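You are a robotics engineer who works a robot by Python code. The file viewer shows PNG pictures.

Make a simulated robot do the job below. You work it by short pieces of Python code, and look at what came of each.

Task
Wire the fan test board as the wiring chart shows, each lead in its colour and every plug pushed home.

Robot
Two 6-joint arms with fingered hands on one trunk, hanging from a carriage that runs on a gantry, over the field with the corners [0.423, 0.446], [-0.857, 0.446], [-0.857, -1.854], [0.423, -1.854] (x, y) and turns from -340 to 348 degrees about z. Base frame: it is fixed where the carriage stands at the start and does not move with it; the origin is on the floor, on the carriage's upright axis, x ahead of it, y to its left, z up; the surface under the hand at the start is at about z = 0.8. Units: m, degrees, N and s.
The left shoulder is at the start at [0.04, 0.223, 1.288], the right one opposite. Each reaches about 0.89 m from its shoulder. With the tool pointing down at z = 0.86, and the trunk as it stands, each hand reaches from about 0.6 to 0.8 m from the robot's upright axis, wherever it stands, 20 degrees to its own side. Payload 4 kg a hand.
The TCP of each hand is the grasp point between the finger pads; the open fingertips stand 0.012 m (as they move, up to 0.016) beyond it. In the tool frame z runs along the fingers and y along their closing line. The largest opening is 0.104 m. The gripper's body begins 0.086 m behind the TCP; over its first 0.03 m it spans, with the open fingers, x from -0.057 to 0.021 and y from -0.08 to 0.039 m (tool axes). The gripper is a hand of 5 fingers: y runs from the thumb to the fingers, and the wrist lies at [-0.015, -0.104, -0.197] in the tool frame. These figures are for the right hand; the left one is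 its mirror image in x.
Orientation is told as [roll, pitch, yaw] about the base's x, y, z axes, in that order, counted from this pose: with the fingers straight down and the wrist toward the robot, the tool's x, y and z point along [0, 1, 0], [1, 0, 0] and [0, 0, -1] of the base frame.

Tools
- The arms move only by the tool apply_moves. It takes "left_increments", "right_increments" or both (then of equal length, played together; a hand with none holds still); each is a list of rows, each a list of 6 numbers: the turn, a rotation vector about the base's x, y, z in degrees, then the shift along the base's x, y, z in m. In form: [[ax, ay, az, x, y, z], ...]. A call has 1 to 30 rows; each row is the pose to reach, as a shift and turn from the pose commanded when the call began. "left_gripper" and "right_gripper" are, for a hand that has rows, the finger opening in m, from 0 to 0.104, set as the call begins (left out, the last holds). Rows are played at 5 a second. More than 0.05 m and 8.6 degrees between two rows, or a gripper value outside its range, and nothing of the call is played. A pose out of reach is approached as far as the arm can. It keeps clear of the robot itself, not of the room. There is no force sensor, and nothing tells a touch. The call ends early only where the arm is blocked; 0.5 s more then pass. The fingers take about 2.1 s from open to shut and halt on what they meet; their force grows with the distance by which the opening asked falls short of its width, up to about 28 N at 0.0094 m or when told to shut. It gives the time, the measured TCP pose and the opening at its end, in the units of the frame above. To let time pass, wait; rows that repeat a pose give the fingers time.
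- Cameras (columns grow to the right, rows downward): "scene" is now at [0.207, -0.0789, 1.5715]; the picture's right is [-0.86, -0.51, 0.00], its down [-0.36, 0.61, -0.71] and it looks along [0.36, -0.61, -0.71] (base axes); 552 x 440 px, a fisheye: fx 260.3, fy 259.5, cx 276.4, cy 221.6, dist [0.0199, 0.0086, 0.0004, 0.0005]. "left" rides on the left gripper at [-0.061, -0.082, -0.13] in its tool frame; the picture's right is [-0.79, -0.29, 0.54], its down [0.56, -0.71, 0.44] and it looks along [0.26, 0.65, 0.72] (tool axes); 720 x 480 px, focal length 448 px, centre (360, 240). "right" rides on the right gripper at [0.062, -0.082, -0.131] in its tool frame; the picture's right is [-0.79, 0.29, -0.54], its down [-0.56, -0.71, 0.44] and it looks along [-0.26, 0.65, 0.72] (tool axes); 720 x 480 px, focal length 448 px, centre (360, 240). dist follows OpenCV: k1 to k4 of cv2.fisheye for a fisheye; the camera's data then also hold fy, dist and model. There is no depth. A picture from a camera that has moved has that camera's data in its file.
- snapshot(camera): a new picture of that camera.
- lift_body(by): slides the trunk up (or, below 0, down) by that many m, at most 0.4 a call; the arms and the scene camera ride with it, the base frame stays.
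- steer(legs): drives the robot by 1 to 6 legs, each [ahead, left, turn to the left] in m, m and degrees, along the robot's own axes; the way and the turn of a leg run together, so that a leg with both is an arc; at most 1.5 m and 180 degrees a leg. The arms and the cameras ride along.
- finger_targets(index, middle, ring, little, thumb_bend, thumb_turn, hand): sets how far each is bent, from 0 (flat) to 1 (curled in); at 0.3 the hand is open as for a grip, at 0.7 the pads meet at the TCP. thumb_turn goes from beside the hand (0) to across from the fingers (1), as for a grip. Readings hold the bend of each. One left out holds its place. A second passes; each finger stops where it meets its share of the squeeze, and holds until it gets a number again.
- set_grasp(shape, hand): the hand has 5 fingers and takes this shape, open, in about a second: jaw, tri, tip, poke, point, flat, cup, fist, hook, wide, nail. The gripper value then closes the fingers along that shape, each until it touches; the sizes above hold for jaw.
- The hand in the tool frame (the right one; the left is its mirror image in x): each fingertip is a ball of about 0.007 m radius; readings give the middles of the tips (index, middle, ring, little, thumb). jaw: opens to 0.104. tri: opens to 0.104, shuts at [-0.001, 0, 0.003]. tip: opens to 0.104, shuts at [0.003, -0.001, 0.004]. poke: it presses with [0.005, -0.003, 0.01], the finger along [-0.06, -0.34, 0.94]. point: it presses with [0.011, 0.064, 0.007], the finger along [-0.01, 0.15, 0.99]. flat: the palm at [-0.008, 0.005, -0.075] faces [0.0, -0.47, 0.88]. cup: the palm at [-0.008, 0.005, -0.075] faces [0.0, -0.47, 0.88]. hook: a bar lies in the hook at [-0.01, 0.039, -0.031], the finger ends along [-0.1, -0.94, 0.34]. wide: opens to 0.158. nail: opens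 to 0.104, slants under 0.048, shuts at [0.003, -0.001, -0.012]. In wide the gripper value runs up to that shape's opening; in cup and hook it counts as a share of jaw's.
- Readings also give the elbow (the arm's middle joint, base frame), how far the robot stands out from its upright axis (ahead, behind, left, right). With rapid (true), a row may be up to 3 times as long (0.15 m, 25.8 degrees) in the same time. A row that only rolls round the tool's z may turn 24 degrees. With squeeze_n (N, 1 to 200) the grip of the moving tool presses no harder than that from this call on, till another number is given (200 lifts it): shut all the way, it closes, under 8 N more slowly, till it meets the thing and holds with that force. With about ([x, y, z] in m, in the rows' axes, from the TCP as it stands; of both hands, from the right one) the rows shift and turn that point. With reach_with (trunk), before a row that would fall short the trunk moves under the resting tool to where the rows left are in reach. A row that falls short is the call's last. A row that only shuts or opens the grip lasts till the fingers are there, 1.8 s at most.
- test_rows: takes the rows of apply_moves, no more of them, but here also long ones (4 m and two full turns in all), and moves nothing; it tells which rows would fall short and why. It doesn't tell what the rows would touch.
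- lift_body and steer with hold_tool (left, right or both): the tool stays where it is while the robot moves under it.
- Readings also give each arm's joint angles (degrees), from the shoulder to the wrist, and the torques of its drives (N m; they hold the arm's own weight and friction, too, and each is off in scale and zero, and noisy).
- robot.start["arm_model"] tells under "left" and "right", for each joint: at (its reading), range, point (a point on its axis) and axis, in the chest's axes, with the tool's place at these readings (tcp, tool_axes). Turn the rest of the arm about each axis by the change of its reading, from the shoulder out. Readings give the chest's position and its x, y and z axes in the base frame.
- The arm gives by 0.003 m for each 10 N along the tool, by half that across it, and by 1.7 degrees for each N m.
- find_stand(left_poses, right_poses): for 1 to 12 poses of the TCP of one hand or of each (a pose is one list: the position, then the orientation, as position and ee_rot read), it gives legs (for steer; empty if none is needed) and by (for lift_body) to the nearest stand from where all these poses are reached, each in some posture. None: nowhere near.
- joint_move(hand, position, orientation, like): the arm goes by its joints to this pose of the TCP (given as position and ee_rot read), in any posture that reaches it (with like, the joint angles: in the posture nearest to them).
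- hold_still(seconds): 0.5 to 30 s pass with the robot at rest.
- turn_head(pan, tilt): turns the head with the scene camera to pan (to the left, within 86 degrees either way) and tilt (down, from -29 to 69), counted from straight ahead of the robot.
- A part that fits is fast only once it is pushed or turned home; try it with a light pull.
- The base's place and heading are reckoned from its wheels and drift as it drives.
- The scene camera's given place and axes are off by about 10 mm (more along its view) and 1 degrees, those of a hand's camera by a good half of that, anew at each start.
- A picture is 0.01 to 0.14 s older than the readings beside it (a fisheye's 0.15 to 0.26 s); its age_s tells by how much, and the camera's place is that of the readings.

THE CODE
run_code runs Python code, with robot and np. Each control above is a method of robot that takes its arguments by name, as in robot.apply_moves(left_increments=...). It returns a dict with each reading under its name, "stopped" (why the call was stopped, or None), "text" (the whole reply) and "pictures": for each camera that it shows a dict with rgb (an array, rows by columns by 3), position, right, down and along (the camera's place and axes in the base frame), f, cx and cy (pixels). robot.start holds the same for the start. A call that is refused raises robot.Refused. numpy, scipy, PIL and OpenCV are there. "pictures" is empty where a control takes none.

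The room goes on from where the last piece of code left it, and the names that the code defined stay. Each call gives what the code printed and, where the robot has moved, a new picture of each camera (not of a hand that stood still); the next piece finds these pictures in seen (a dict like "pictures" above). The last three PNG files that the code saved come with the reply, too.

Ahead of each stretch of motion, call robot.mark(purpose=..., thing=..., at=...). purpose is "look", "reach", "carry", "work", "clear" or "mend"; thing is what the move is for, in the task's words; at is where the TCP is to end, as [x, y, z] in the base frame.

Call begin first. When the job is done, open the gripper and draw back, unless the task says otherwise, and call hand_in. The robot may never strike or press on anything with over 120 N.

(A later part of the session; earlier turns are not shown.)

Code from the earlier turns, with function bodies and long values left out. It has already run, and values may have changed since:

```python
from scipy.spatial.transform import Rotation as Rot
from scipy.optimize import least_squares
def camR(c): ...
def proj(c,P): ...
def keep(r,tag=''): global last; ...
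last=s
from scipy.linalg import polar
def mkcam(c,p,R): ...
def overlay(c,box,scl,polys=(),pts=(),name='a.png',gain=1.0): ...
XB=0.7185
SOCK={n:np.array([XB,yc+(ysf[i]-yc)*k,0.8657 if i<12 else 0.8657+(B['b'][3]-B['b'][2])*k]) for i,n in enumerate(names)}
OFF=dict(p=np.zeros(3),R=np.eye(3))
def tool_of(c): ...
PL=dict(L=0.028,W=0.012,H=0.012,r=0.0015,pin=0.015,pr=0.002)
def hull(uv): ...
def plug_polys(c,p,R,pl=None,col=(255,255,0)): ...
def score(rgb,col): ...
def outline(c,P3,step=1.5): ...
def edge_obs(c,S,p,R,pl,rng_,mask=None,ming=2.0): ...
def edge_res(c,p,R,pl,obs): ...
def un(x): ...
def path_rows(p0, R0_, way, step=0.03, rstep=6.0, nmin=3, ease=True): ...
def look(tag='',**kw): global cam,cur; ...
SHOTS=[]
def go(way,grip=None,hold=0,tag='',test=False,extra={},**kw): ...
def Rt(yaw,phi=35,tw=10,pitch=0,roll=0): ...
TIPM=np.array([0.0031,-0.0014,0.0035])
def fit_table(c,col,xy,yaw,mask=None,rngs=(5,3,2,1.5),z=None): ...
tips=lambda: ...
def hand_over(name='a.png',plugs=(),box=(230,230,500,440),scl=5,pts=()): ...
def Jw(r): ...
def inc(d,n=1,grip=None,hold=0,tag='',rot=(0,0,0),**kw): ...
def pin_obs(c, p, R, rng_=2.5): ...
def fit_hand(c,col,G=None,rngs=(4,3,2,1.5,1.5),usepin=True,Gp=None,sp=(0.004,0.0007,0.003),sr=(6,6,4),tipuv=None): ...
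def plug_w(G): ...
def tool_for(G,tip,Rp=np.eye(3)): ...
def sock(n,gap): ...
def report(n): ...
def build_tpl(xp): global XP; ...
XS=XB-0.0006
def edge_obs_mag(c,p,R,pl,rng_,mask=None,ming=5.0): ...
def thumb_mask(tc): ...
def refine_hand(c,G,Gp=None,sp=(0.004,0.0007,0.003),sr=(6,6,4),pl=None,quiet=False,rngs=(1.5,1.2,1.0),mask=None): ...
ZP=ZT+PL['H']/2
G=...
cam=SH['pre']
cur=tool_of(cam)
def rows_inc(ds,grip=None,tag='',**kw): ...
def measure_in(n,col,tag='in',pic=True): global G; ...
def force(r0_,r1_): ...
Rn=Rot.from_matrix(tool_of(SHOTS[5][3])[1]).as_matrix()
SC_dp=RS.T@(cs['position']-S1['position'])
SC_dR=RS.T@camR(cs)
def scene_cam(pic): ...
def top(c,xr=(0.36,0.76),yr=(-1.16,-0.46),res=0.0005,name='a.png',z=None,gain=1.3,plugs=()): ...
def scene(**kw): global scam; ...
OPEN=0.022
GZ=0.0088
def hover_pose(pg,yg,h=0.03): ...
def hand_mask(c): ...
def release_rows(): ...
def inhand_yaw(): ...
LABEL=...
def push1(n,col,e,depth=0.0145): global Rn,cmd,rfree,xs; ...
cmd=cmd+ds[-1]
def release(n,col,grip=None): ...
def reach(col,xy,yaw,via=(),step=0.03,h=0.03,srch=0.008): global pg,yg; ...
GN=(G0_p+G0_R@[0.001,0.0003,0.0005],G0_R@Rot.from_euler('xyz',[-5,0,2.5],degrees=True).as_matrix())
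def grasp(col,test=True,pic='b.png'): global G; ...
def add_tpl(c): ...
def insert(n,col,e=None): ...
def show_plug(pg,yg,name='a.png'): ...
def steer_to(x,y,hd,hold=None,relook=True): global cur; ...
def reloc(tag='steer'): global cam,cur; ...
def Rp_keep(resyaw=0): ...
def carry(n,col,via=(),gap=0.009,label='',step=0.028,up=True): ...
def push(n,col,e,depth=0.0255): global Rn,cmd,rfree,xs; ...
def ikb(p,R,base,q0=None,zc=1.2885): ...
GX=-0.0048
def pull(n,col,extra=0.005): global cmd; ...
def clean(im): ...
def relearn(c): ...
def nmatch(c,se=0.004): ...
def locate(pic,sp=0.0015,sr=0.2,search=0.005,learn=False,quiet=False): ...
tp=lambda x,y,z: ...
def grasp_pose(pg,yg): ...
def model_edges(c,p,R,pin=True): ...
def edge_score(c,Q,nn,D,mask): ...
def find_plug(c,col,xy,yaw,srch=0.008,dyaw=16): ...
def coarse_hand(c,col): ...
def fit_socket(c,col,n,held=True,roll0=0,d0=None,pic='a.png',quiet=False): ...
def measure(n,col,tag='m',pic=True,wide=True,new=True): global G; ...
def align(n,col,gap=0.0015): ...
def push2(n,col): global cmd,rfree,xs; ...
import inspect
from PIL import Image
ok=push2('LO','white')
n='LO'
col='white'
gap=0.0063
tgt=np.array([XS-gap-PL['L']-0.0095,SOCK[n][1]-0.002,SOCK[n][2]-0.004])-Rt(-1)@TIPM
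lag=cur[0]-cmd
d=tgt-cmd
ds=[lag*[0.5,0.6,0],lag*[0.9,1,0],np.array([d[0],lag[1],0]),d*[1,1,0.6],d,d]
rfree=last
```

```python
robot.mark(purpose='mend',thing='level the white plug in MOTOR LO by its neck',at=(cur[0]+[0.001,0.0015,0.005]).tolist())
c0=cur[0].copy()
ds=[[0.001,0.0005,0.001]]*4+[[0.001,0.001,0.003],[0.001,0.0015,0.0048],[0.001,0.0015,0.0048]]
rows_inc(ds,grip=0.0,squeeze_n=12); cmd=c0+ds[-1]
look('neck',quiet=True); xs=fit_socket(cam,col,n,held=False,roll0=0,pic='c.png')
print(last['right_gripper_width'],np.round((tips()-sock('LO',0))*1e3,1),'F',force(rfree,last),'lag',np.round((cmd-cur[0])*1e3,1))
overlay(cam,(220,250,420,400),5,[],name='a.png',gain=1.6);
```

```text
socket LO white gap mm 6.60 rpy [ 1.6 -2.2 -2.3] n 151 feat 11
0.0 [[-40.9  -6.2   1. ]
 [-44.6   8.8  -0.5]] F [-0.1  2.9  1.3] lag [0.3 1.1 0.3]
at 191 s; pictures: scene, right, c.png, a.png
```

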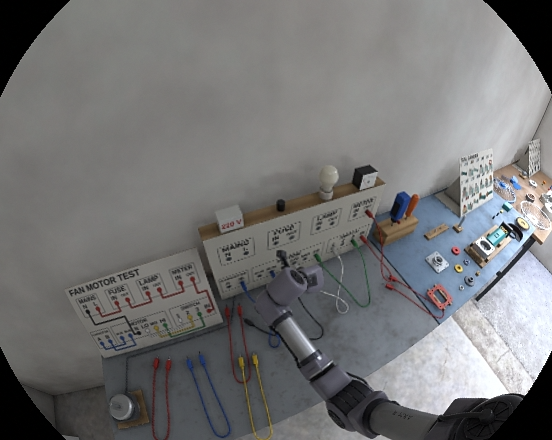

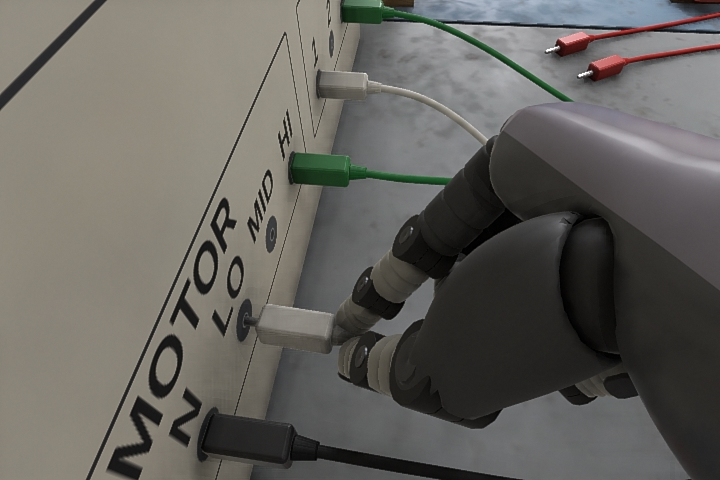

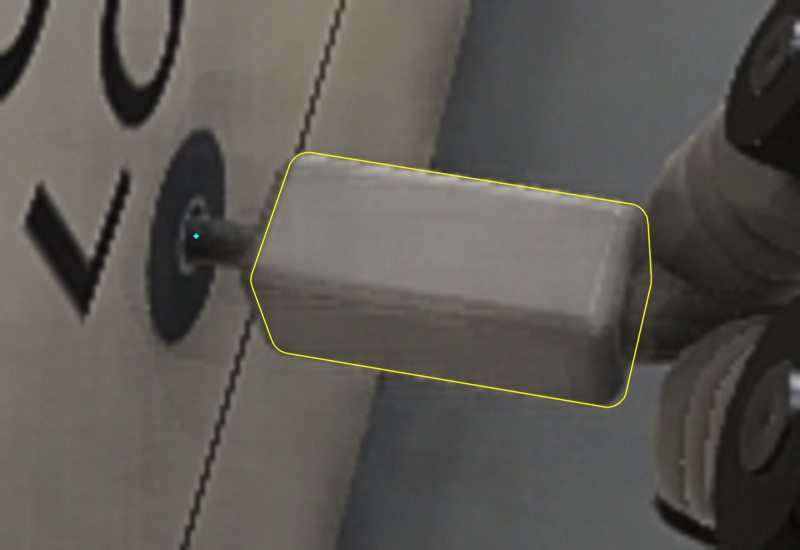

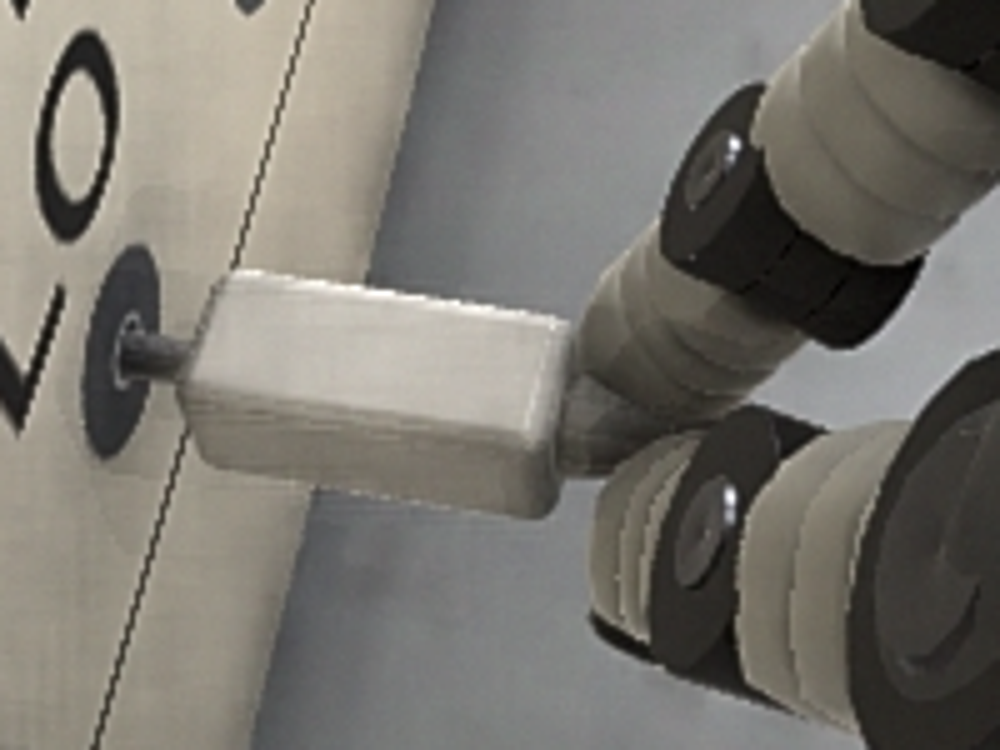

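```python
def nudge(ds,pic=True,**kw):
    global cmd,xs
    rows_inc(ds,**kw); cmd=cmd+np.array(ds[-1])
    look('in',quiet=True); xs=fit_socket(cam,col,n,held=False,roll0=xs[1],pic='c.png')
    Rq=Rot.from_euler('xyz',xs[1:],degrees=True).as_matrix(); b=-Rq[:,0]*42
    print(last['right_gripper_width'],np.round((tips()-sock(n,0))*1e3,1).tolist(),'F',force(rfree,last),'lag',np.round((cmd-cur[0])*1e3,1),'perp at neck %.1f'%(0.897*b[1]-0.442*b[2]))
    if pic: overlay(cam,(220,250,420,400),5,[],name='a.png',gain=1.6)
robot.mark(purpose='work',thing='press the white plug home in MOTOR LO',at=(cur[0]+[0.007,-0.001,0.002]).tolist())
nudge([[0,-0.001,0.001],[0,-0.002,0.002],[0.003,-0.0018,0.002],[0.006,-0.0014,0.0022],[0.009,-0.001,0.0025],[0.009,-0.001,0.0025]])
```

```text
socket LO white gap mm 2.36 rpy [-4.9  2.2 -4.3] n 116 feat 10
0.0 [[-36.9, -7.2, 2.9], [-42.8, 7.0, -1.0]] F [8.  3.2 1. ] lag [5.  2.1 1.2] perp at neck 2.1
at 192 s; pictures: scene, right, c.png, a.png
```

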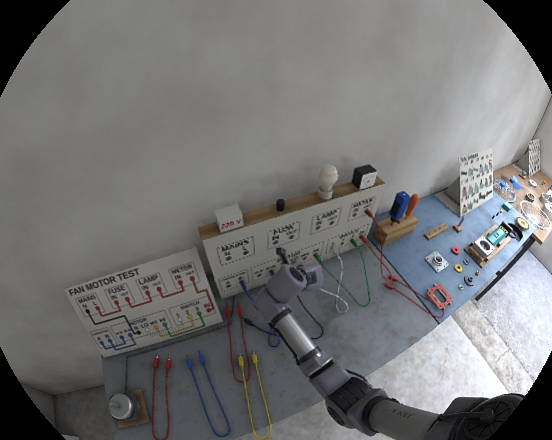

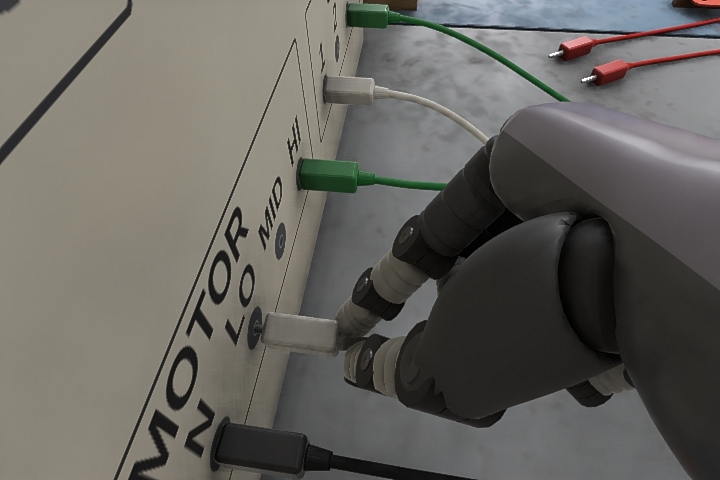

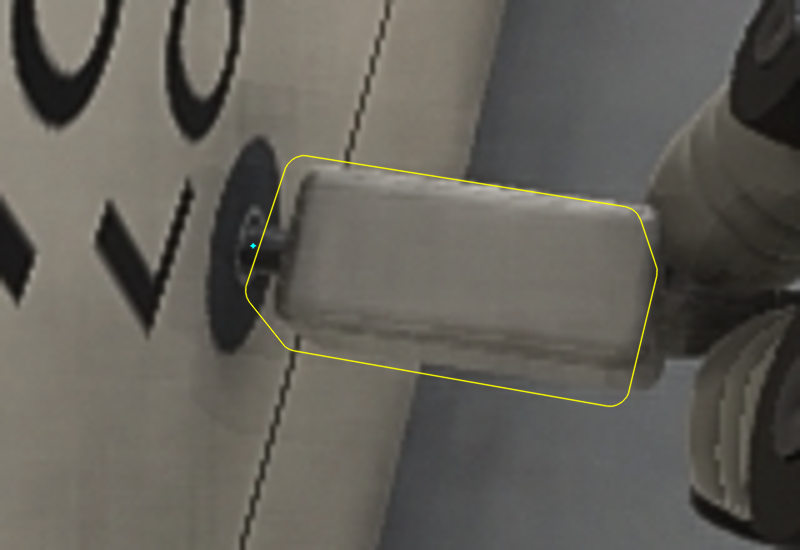

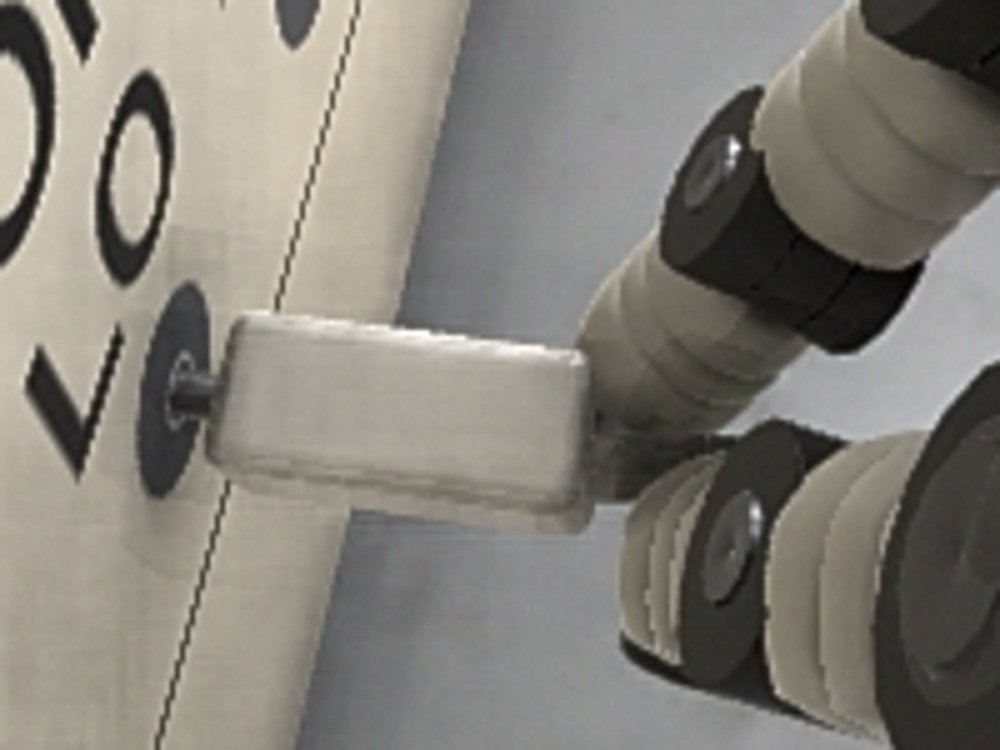

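```python
nudge([[0.001,-0.0015,0],[0.003,-0.002,0],[0.006,-0.002,0],[0.009,-0.0016,0.0002],[0.009,-0.0016,0.0002]])
```

```text
socket LO white gap mm 0.13 rpy [-13.4  -5.9   4.1] n 147 feat 10
0.0 [[-30.0, -7.9, 1.7], [-38.1, 6.5, -2.1]] F [13.   4.1  1.3] lag [8.5 2.4 1.9] perp at neck -0.7
at 194 s; pictures: scene, right, c.png, a.png
```

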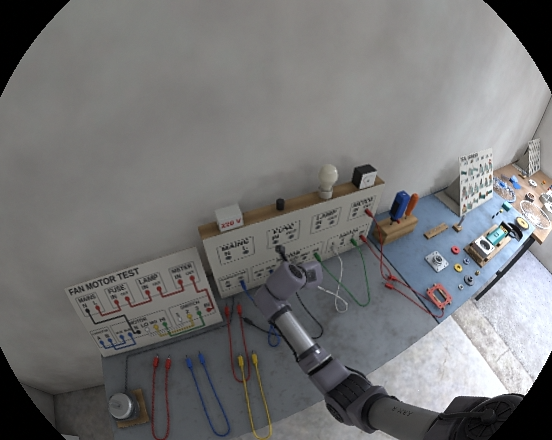

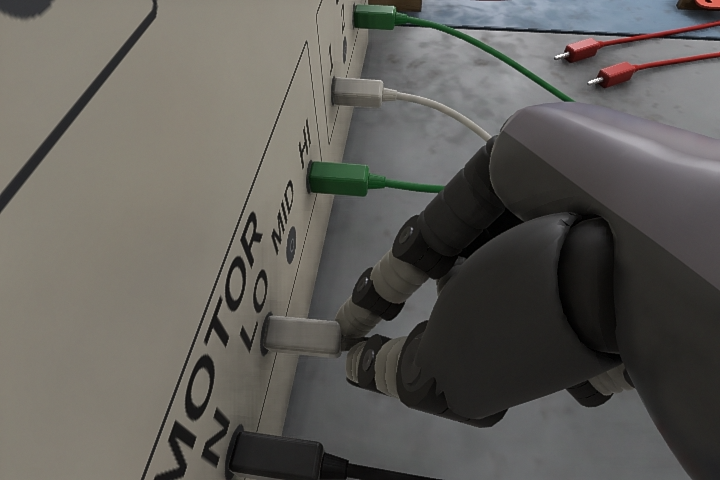

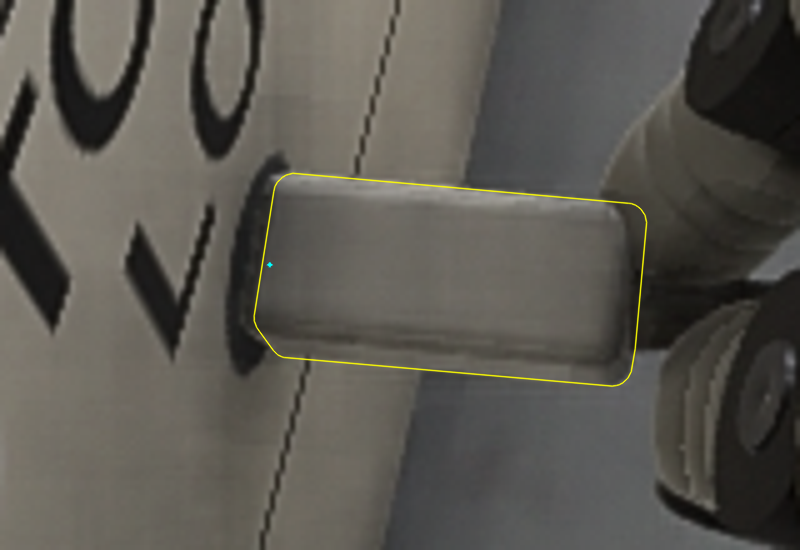

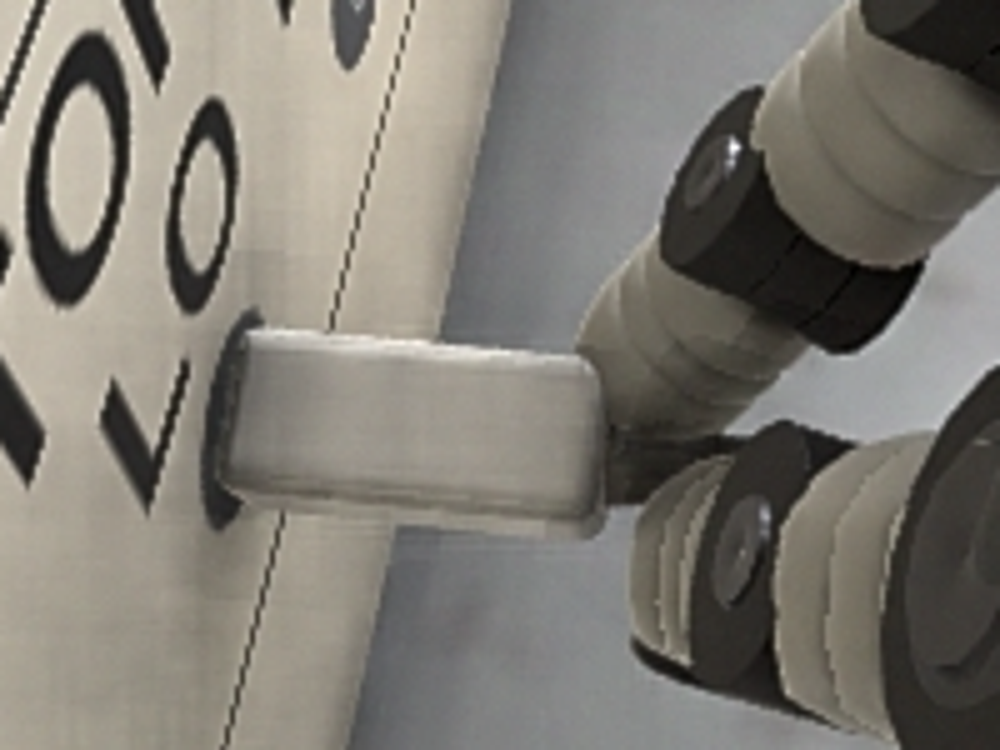

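```python
d=cur[0]-cmd; d=np.array([d[0]-0.0035,d[1]*0.8,d[2]*0.5]); robot.mark(purpose='work',thing='light pull on the white plug in MOTOR LO',at=(cmd+d).tolist())
rows_inc([d*0.5,d,d]); cmd=cmd+d; print('pull F',force(rfree,last)); look('pull',quiet=True)
xs=fit_socket(cam,col,n,held=False,roll0=-15,pic='b.png'); print(np.round((tips()-sock(n,0))*1e3,1))
if xs[0]<0.0006: release('LO','white'); overlay(cam,(180,280,380,420),5,[],name='a.png',gain=1.6)
```

```text
pull F [-3.6  0.9  1.8]
socket LO white gap mm 0.15 rpy [-13.4  -4.3   4.2] n 150 feat 11
[[-32.5  -8.1   2.9]
 [-40.1   5.8  -0.6]]
socket LO white gap mm 0.13 rpy [-13.3  -6.1   4.4] n 116 feat 17
at 196 s; pictures: scene, right, b.png, c.png, a.png
```

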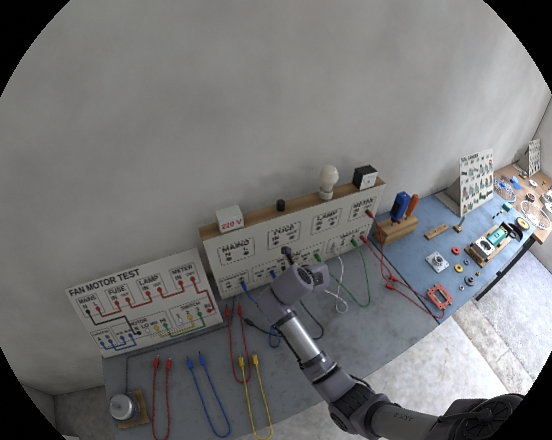

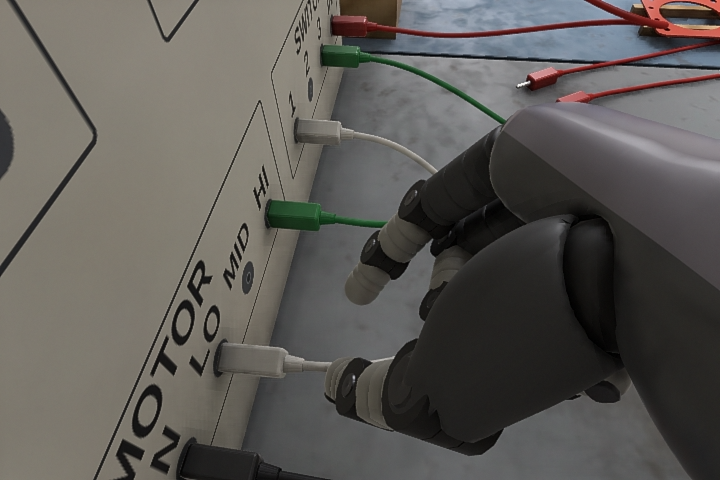

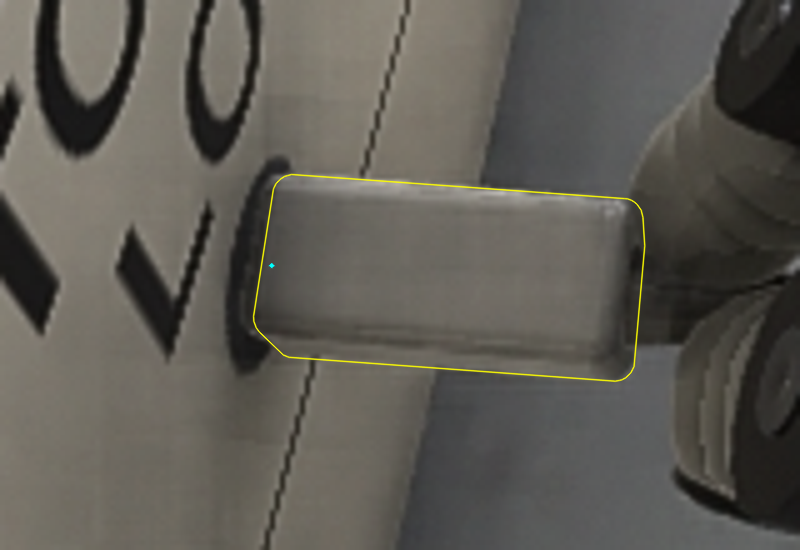

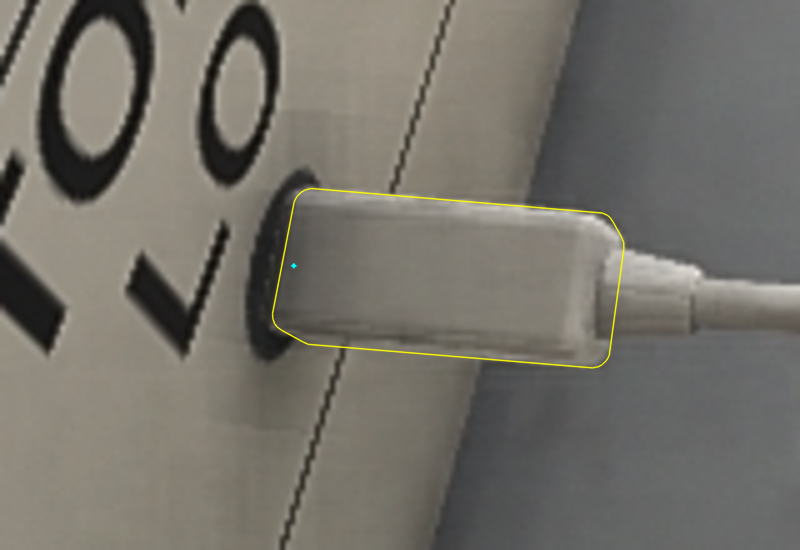

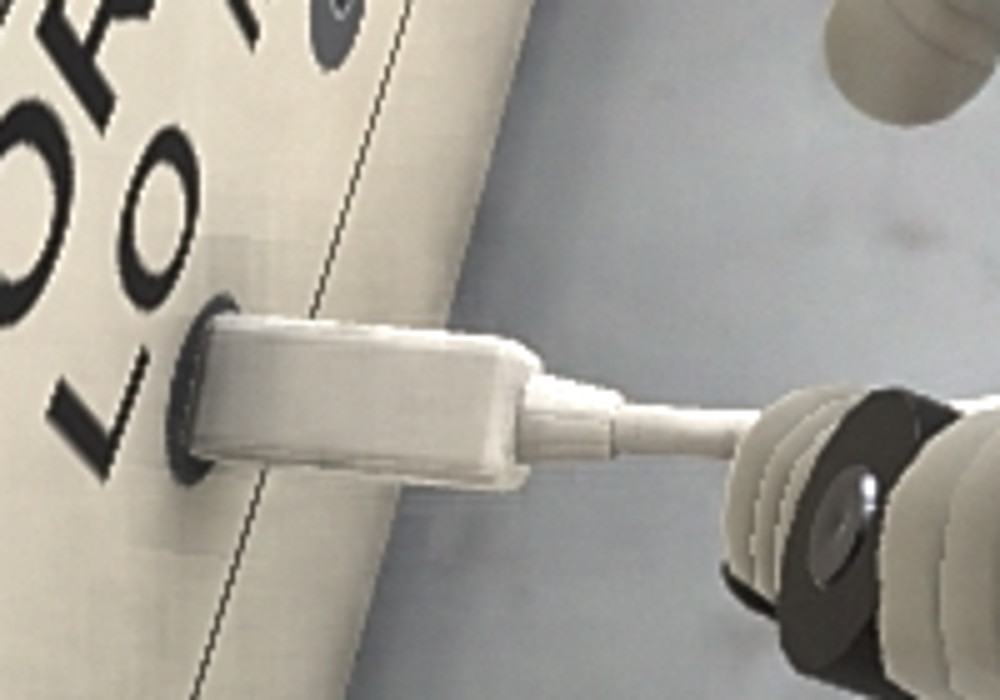

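```python
def push(n,col,e,depth=0.0255):
    global rfree,cmd,Rn,xs
    rfree=last; Rn=cur[1].copy(); dy,dz=-e[1],-e[2]; x0=-e[0]; a=plug_w(G)[1][:,0]; oy,oz=0.034*a[1],0.034*a[2]*0.6
    print('tips at start',np.round((tips()-sock(n,0))*1e3,1).tolist())
    sm=lambda d:np.clip((d-0.002)/0.010,0,1)
    ds=[[min(x0,0.0005),dy,dz],[x0+0.001,dy,dz]]+[[x0+d,dy+0.0024*d/0.0255+oy*sm(d),dz+0.0016*d/0.0255+oz*sm(d)] for d in np.linspace(0.004,depth,7)]
    cmd=cur[0]+ds[-1]; roll=Rot.from_matrix(plug_w(G)[1]).as_euler('xyz',degrees=True)[0]
    rows_inc(ds); print('F',force(rfree,last),'tips',np.round((tips()-sock(n,0))*1e3,1).tolist())
    look('in',quiet=True); xs=fit_socket(cam,col,n,roll0=roll-2); print('camera to board %.1f mm'%((XB-cam['position'][0])*1e3),'lag',np.round((cmd-cur[0])*1e3,1),'tips',np.round((tips()-sock(n,0))*1e3,1).tolist()); return xs
def neck(n_,col_):
    # take a plug that is partly in by its neck, level it and press
    global cmd,rfree,xs,n,col
    n,col=n_,col_; gap=max(xs[0],0); R=Rt(-1); tgt=np.array([XS-gap-PL['L']-0.0095,SOCK[n][1]-0.001,SOCK[n][2]-0.002])-R@TIPM
    robot.mark(purpose='work',thing='press the %s plug home in %s'%(col,LABEL[n]),at=(tgt+[gap+0.003,0,0.002]).tolist())
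    d=tgt-cmd; lag=cur[0]-cmd; rot=Rot.from_matrix(R@Rn.T).as_rotvec(degrees=True)@OFF['R']
    ds=[(lag*[0.8,1,0],0),(lag*[1,1,0],0),(lag*[1,1,0]+[-0.003,0,0],0),(lag*0.5+d*0.5,0.5),(d,1),(d,1)]
    keep(robot.apply_moves(right_increments=[np.r_[rot*t,np.array(v)@OFF['R']].tolist() for v,t in ds],right_gripper=0.020))
    look('back',quiet=True); xs=fit_socket(cam,col,n,held=False,roll0=-3,pic='b.png'); rfree=last
    gap=max(xs[0],0)
    if gap>0.009: print('plug fell back'); return False
    e=np.array([XS-gap-PL['L']-0.0085,SOCK[n][1]-0.001,SOCK[n][2]-0.0004*gap*1e3])-cur[1]@TIPM-cur[0]; print('err',np.round(e*1e3,1))
    e1=np.array([XS-gap-PL['L']-0.0085,SOCK[n][1]-0.0015,SOCK[n][2]+0.0015])-cur[1]@TIPM-cur[0]
    xe=(XS-PL['L']-0.0060+0.0100)-(cur[0]+cur[1]@TIPM)[0]
    ds=[e]*3+[e1]+[np.array([x,e1[1]+0.0015*t,e1[2]+0.001*t]) for x,t in zip(np.linspace(e[0],xe,7)[1:],np.linspace(0,1,7)[1:])]
    cmd=cur[0].copy(); nudge(ds,grip=0.0,squeeze_n=12)
    return xs[0]<0.0005
def neck_pull():
    global cmd,xs
    d=cur[0]-cmd; d=np.array([d[0]-0.0035,d[1]*0.8,d[2]*0.5]); robot.mark(purpose='work',thing='light pull on the %s plug in %s'%(col,LABEL[n]),at=(cmd+d).tolist())
    rows_inc([d*0.5,d,d]); cmd=cmd+d; print('pull F',force(rfree,last)); look('pull',quiet=True)
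    xs=fit_socket(cam,col,n,held=False,roll0=xs[1],pic='b.png'); return xs[0]<0.0006
for y in (-0.26,-0.27,-0.28):
    print(y,[ikb(*pr,(0.04,y,10)) for pr in [grasp_pose([0.488,-0.537,ZP],-11),tool_for(GN,sock('MID',-0.02),np.eye(3))]])
```

```text
-0.26 [([-11, -11, 0, 103, -53, -80, 131], np.True_, 12), ([23, 33, 0, 63, -5, -67, 118], np.True_, 48)]
-0.27 [([-11, -12, 0, 102, -55, -80, 131], np.True_, 11), ([23, 32, 0, 64, -5, -68, 119], np.True_, 47)]
-0.28 [([-10, -14, 0, 102, -57, -79, 131], np.True_, 9), ([23, 31, 0, 65, -6, -69, 119], np.True_, 46)]
at 196 s; pictures: none, as the robot has not moved
```

```python
robot.mark(purpose='reach',thing='yellow lead plug',at=grasp_pose([0.488,-0.537,ZP],-11)[0].tolist())
steer_to(0.04,-0.26,10)
print(cur[0])
scene(name='a.png',xr=(0.26,0.76),yr=(-0.95,-0.2));
```

```text
base [0.0386, -0.2529, 9.8] q [17.4, -1.0, 0.0, 88.1, -41.7, -86.9, 118.2]
locate n=21/21 rms 0.13 shift mm [ 3.2  0.5 -1. ] deg [ 0.08  0.03 -0.3 ] sd [0.23 0.09 0.2 ] ['A', 'AUX', 'MID']
OFF [ 1.7 -0.3 -1.2] 0.09
[ 0.6516 -0.544   0.8981]
at 198 s; pictures: scene, right, left, a.png
```

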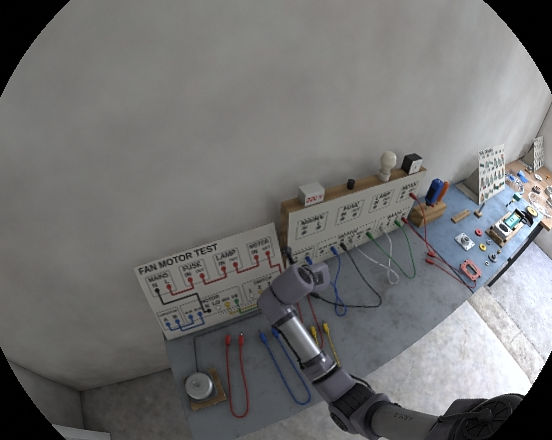

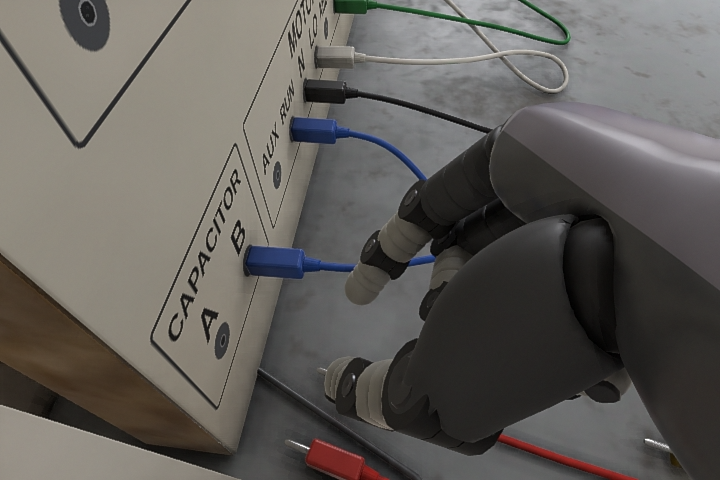

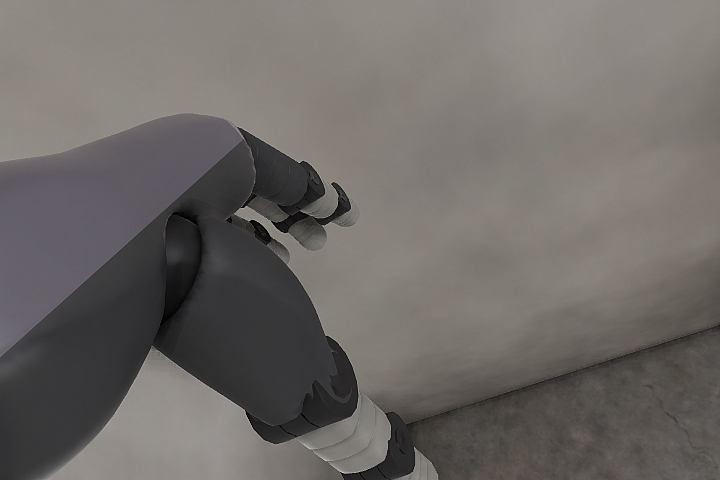

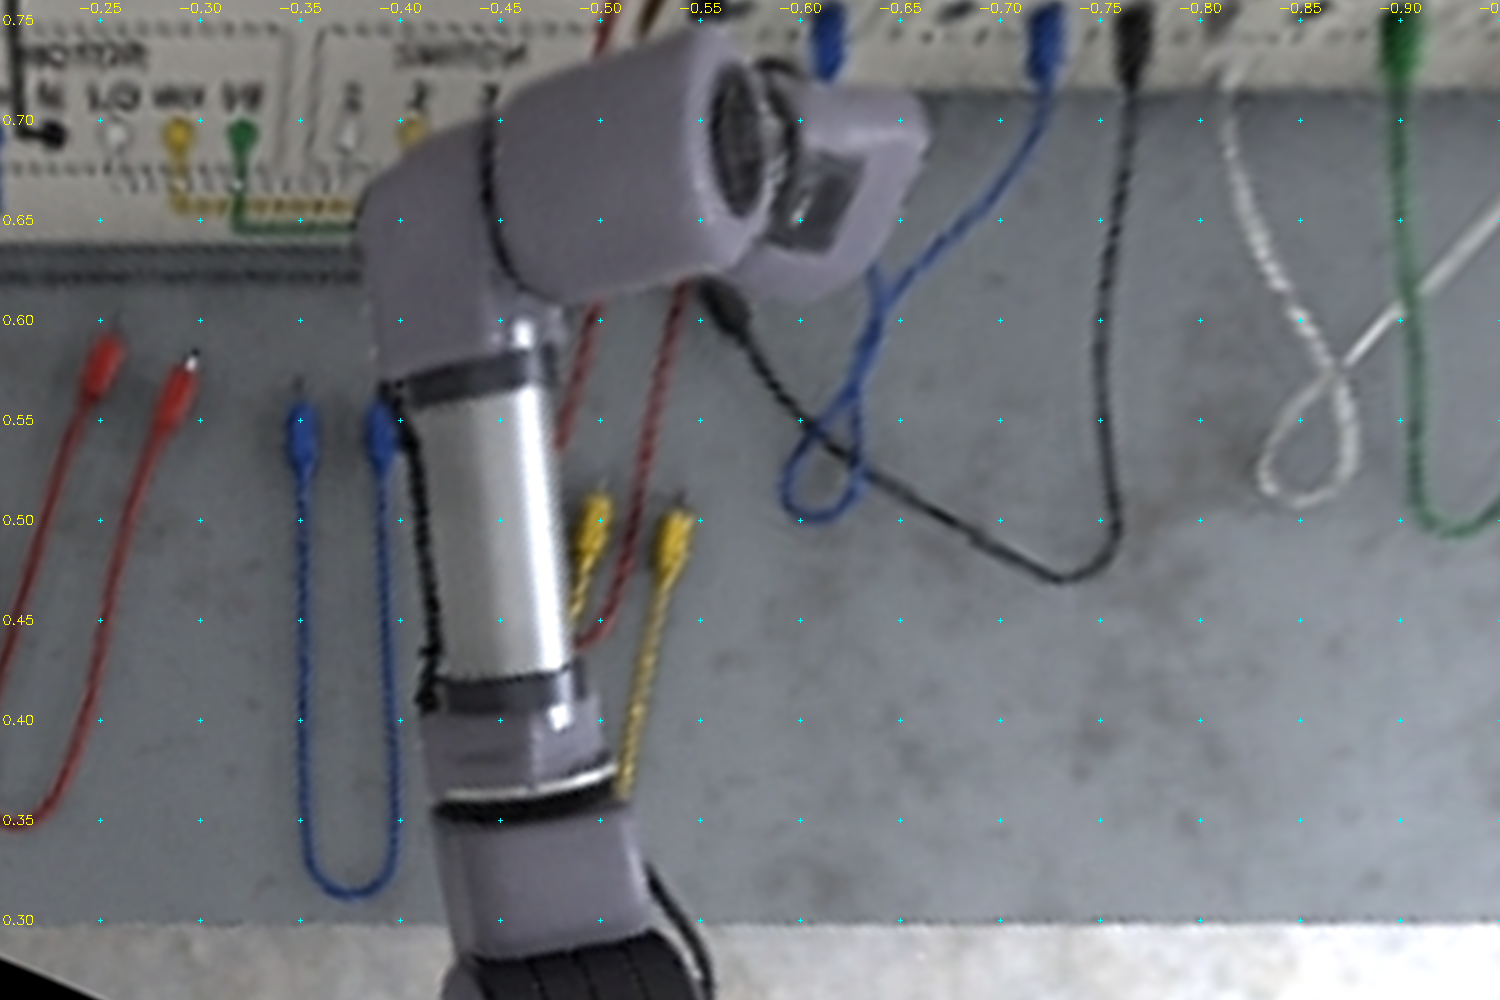

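```python
print(last['stopped'], cam['position'])
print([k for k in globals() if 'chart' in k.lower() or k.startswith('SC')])
im=scam['rgb']; Image.fromarray(im[200:360,120:320]).resize((1200,960),Image.LANCZOS).save('a.png')
p0=robot.start['pictures']['scene']; Image.fromarray(p0['rgb']).resize((1104,880),Image.LANCZOS).save('b.png')
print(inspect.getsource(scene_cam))
```

```text
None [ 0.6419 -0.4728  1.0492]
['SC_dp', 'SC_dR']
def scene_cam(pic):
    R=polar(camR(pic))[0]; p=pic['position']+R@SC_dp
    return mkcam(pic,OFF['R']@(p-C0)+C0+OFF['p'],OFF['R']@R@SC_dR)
at 198 s; pictures: a.png, b.png
```

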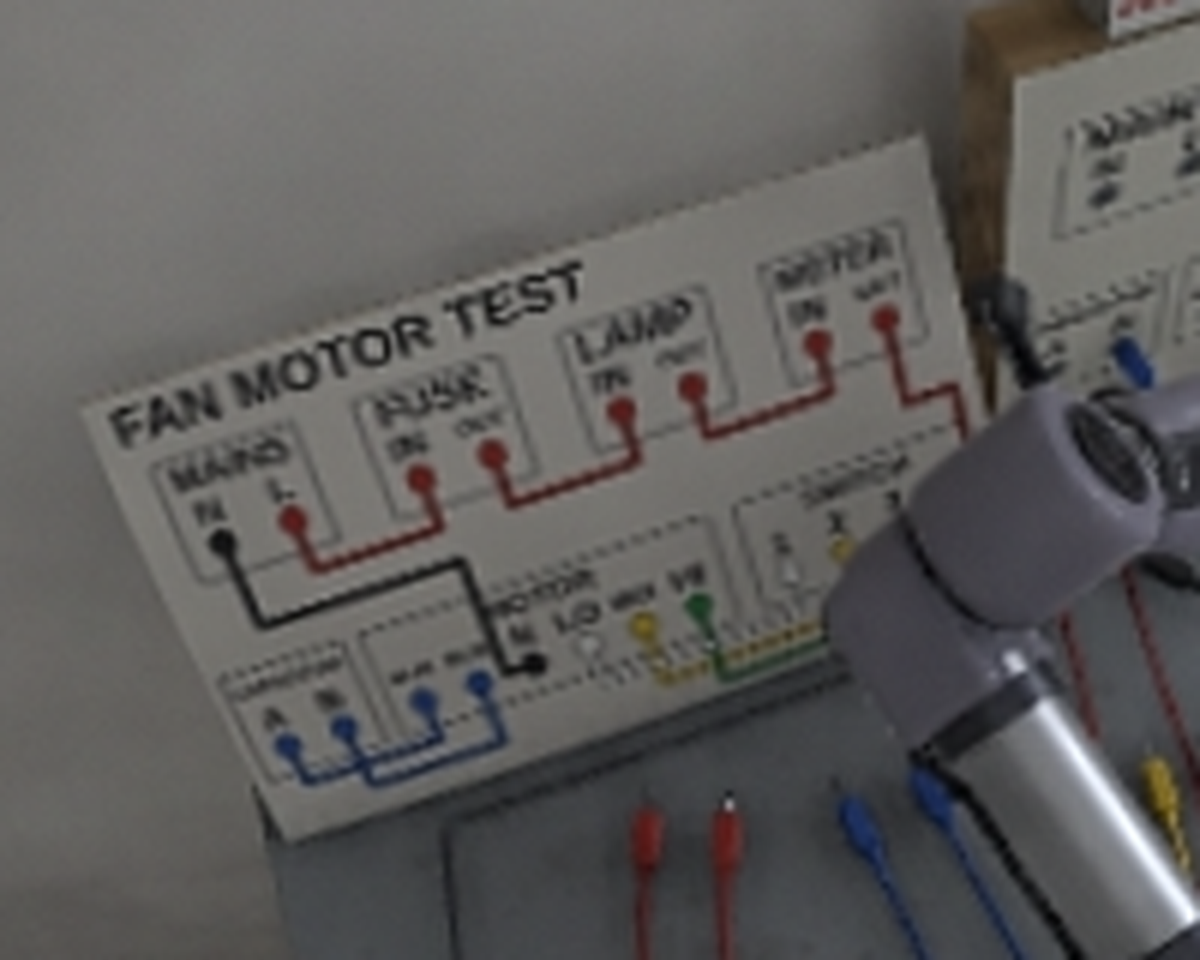

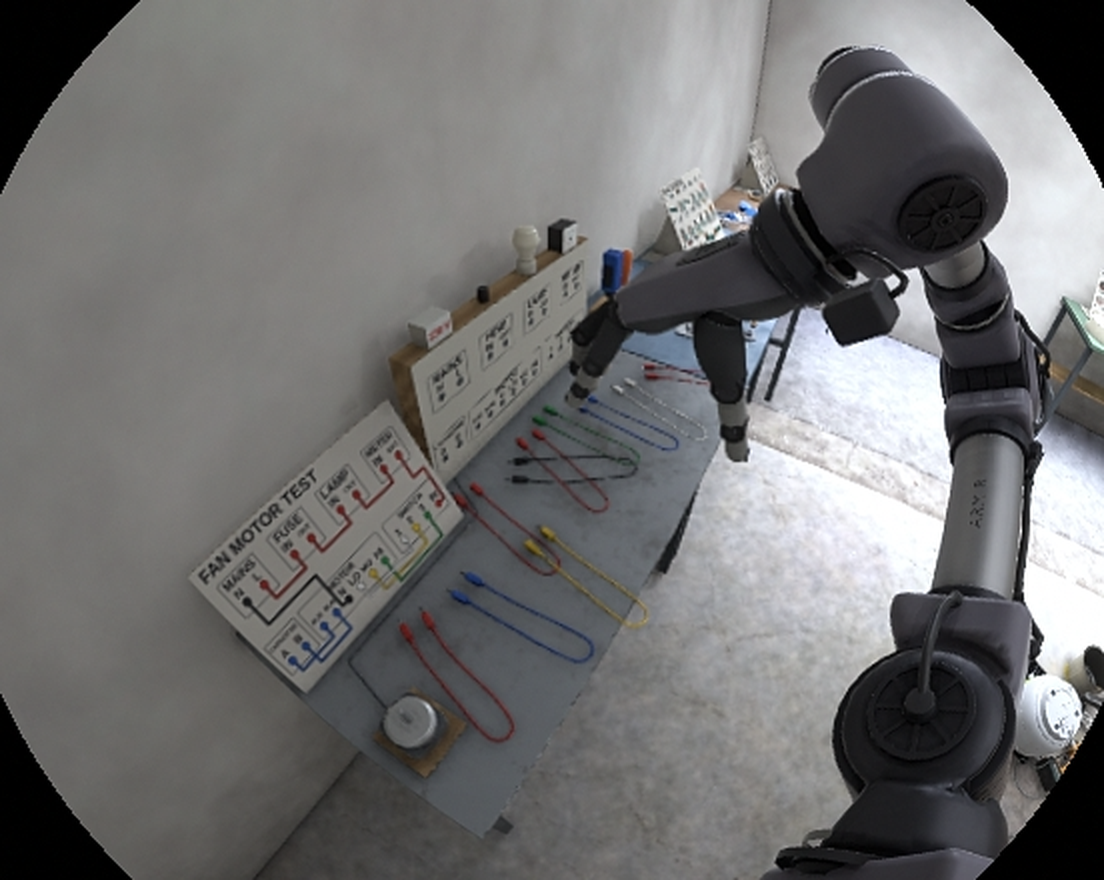

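```python
def ray_of(c,uv):
    def f(a): 
        d=c['along']+a[0]*c['right']+a[1]*c['down']; return proj(c,(c['position']+d)[None])[0]-np.array(uv)
    a=least_squares(f,[0,0]).x; d=c['along']+a[0]*c['right']+a[1]*c['down']; return c['position'],d/np.linalg.norm(d)
def tri(rs):
    A=sum(np.eye(3)-np.outer(d,d) for p,d in rs); b=sum((np.eye(3)-np.outer(d,d))@p for p,d in rs); x=np.linalg.solve(A,b)
    return np.round(x,3),[round(float(np.linalg.norm(np.cross(x-p,d))),4) for p,d in rs]
Rq=polar(camR(p0))[0]; c0_=mkcam(p0,p0['position']+Rq@SC_dp,Rq@SC_dR)
now=lambda u,v:(120+(u+0.5)/6-0.5,200+(v+0.5)/6-0.5); st=lambda u,v:((u+0.5)/2-0.5,(v+0.5)/2-0.5)
for nm,a,b in [('TR',(920,133),(389,400)),('TL',(80,410),(190,577)),('BL',(290,842),(306,691))]:
    print(nm,tri([ray_of(scam,now(*a)),ray_of(c0_,st(*b))]))
p,d=ray_of(c0_,st(464,514)); print('BR',p+d*(0.803-p[2])/d[2])
for uv in [(0,403),(255,479)]:
    p,d=ray_of(cam,uv); print([np.round(p+d*(z-p[2])/d[2],3) for z in (0.85,0.9,0.95)])
```

```text
TR (array([ 0.763, -0.487,  1.033]), [0.0026, 0.0026])
TL (array([ 0.762, -0.074,  1.033]), [0.0006, 0.0006])
BL (array([ 0.636, -0.074,  0.814]), [0.001, 0.001])
BR [ 0.642  -0.4936  0.803 ]
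[array([ 0.815, -0.512,  0.85 ]), array([ 0.772, -0.503,  0.9  ]), array([ 0.728, -0.493,  0.95 ])]
[array([ 0.693, -0.497,  0.85 ]), array([ 0.68 , -0.491,  0.9  ]), array([ 0.667, -0.485,  0.95 ])]
at 198 s; pictures: none, as the robot has not moved
```

```python
reach('yellow',[0.488,-0.537],-11,via=[(0.56,-0.542,0.885,-5)])
```

```text
right hand would fall short: row 9 (row 9: the arm would meet the robot's body; short by 0.011 m and 0.0 degrees; another posture of the arm reaches the last pose; with reach_with the robot looks for a place from which the rows are in reach)
right fingertips at the last pose, as now bent (base frame): [[0.469, -0.552, 0.84], [0.433, -0.522, 0.875], [0.418, -0.514, 0.872], [0.402, -0.506, 0.869], [0.474, -0.515, 0.841]]
Traceback (most recent call last):
  File "code107", line 1, in <module>
    reach('yellow',[0.488,-0.537],-11,via=[(0.56,-0.542,0.885,-5)])
    ~~~~~^^^^^^^^^^^^^^^^^^^^^^^^^^^^^^^^^^^^^^^^^^^^^^^^^^^^^^^^^^
  File "code57", line 7, in reach
    go([(np.array(v[:3]),Rt(v[3])) for v in via]+[(ph,Rh)],step=step,rstep=7,test=True,grip=OPEN); print('q',last['right_joint angles'])
    ~~^^^^^^^^^^^^^^^^^^^^^^^^^^^^^^^^^^^^^^^^^^^^^^^^^^^^^^^^^^^^^^^^^^^^^^^^^^^^^^^^^^^^^^^^^^^
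  File "code29", line 28, in go
    if not t.startswith('every row'): print(t); raise RuntimeError('out of reach')
                                                ^^^^^^^^^^^^^^^^^^^^^^^^^^^^^^^^^^
RuntimeError: out of reach
at 198 s; pictures: scene
```

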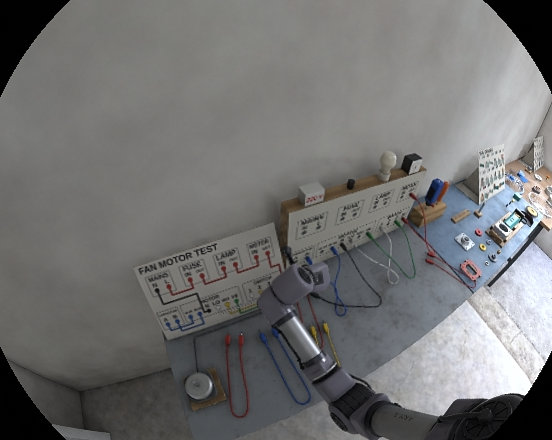

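```python
for b in [(0.04,-0.253,10),(0.04,-0.22,10),(0.04,-0.20,10),(0.0,-0.253,10),(0.0,-0.23,10),(0.04,-0.253,0),(0.04,-0.253,-10),(0.04,-0.253,20),(0.0,-0.253,0)]:
    print(b,[ikb(*pr,b) for pr in [hover_pose([0.488,-0.537,ZP],-11),hover_pose([0.47,-0.52,ZP],30),tool_for(GN,sock('MID',-0.025),np.eye(3))]])
for dx in (0,0.011,0.02):
    ph,Rh=hover_pose([0.488+dx,-0.537,ZP],-11); print(dx,ikb(ph,Rh,(0.04,-0.253,10)),robot.test_rows(right_increments=path_rows(*cur,[(ph,Rh)]))['text'][:120])
ph,Rh=grasp_pose([0.488,-0.537,ZP],-11); print(ikb(ph,Rh,(0.04,-0.253,10)),robot.test_rows(right_increments=path_rows(*cur,[(ph,Rh)]))['text'][:160])
for yw in (-6,0):
  for phi in (35,30,25):
    R=Rt(yw,phi=phi); p=ph+Rh@TIPM-R@TIPM+[-0.012,0,0.03]; print(yw,phi,ikb(p,R,(0.04,-0.253,10)),robot.test_rows(right_increments=path_rows(*cur,[(p,R)]))['text'][:120])
```

```text
(0.04, -0.253, 10) [([-12, -11, 0, 110, -54, -83, 126], np.True_, 12), ([-28, 4, 0, 124, -26, -62, 97], np.True_, 20), ([25, 33, 0, 60, -5, -66, 117], np.True_, 49)]
(0.04, -0.22, 10) [([-13, -5, 0, 111, -47, -85, 127], np.True_, 18), ([-31, 14, 0, 124, -21, -61, 105], np.True_, 20), ([27, 35, 0, 54, -2, -61, 115], np.True_, 52)]
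(0.04, -0.2, 10) [([-14, 0, 0, 112, -43, -86, 128], np.True_, 23), ([-33, 21, 0, 124, -18, -60, 110], np.True_, 20), ([29, 36, 0, 49, -1, -58, 113], np.True_, 47)]
(0.0, -0.253, 10) [([-6, -9, 0, 104, -51, -85, 127], np.True_, 14), ([-21, 5, 0, 120, -24, -64, 96], np.True_, 24), ([37, 29, 0, 42, -10, -58, 115], np.True_, 40)]
(0.0, -0.23, 10) [([-6, -5, 0, 105, -47, -86, 127], np.True_, 18), ([-22, 12, 0, 120, -20, -64, 100], np.True_, 24), ([40, 31, 0, 36, -9, -54, 113], np.True_, 34)]
(0.04, -0.253, 0) [([-7, -21, 0, 103, -61, -74, 120], np.True_, 2), ([-18, -9, 0, 120, -25, -60, 78], np.True_, 14), ([40, 19, 0, 44, -17, -59, 112], np.True_, 42)]
(0.04, -0.253, -10) [([-4, -23, 0, 96, -68, -66, 115], np.False_, 0), ([-12, -20, 0, 114, -26, -57, 62], np.True_, 3), ([60, 8, 0, 8, -34, -42, 119], np.True_, 6)]
(0.04, -0.253, 20) [([-20, -1, 0, 116, -45, -92, 136], np.True_, 22), ([-41, 17, 0, 127, -27, -63, 121], np.True_, 17), ([4, 49, 0, 71, 11, -66, 132], np.True_, 40)]
(0.0, -0.253, 0) [([0, -19, 0, 96, -59, -76, 121], np.True_, 4), ([-11, -8, 0, 114, -25, -61, 79], np.True_, 15), ([60, 17, 0, 5, -30, -41, 121], np.False_, 3)]
0 ([-12, -11, 0, 110, -54, -83, 126], np.True_, 12) right hand would fall short: row 9 (row 9: the arm would meet the robot's body; short by 0.01 m and 0.0 degrees; another
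0.011 ([-10, -11, 0, 108, -53, -84, 126], np.True_, 12) every row is in reach
right fingertips at the last pose, as now bent (base frame): [[0.48, -0.552, 0.84], [0.444, -0.522
0.02 ([-9, -10, 0, 107, -52, -84, 126], np.True_, 13) every row is in reach
right fingertips at the last pose, as now bent (base frame): [[0.489, -0.552, 0.84], [0.453, -0.52
([-11, -9, 0, 103, -52, -81, 131], np.True_, 14) every row is in reach
right fingertips at the last pose, as now bent (base frame): [[0.481, -0.555, 0.81], [0.445, -0.524, 0.845], [0.429, -0.516, 0.842], [0.41
-6 35 ([-13, -11, 0, 111, -52, -82, 124], np.True_, 12) every row is in reach
right fingertips at the last pose, as now bent (base frame): [[0.47, -0.555, 0.84], [0.433, -0.526
-6 30 ([-10, -10, 0, 111, -50, -88, 120], np.True_, 13) every row is in reach
right fingertips at the last pose, as now bent (base frame): [[0.47, -0.555, 0.84], [0.436, -0.526
-6 25 ([-8, -9, 0, 110, -48, -93, 116], np.True_, 14) every row is in reach
right fingertips at the last pose, as now bent (base frame): [[0.47, -0.555, 0.84], [0.439, -0.527
0 35 ([-15, -9, 0, 113, -49, -78, 120], np.True_, 14) every row is in reach
right fingertips at the last pose, as now bent (base frame): [[0.472, -0.555, 0.84], [0.432, -0.53
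0 30 ([-13, -9, 0, 113, -47, -84, 115], np.True_, 14) every row is in reach
right fingertips at the last pose, as now bent (base frame): [[0.472, -0.555, 0.84], [0.435, -0.53
0 25 ([-10, -8, 0, 112, -46, -90, 111], np.True_, 15) every row is in reach
right fingertips at the last pose, as now bent (base frame): [[0.472, -0.555, 0.84], [0.439, -0.53
at 198 s; pictures: scene
```

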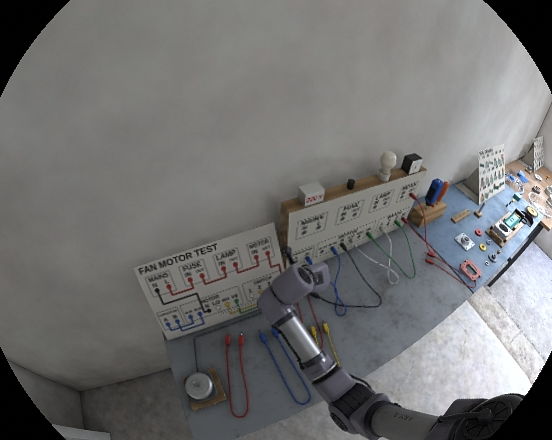

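```python
pg=np.array([0.488,-0.537,ZP]); yg=-11
ph,Rh=grasp_pose(pg,yg); R=Rt(-5); p=ph+Rh@TIPM-R@TIPM+[-0.008,0,0.03]
robot.mark(purpose='reach',thing='yellow lead plug',at=ph.tolist())
go([(np.array([0.56,-0.542,0.885]),Rt(-3)),(p,R)],step=0.03,rstep=7,test=True,grip=OPEN)
look('hover'); pg,yg=find_plug(cam,'yellow',pg,yg,0.008); show_plug(pg,yg)
```

```text
locate: no features
plug yellow [  0.4884  -0.5368 -12.0531] n 109 med 0.11
at 201 s; pictures: scene, right, a.png
```

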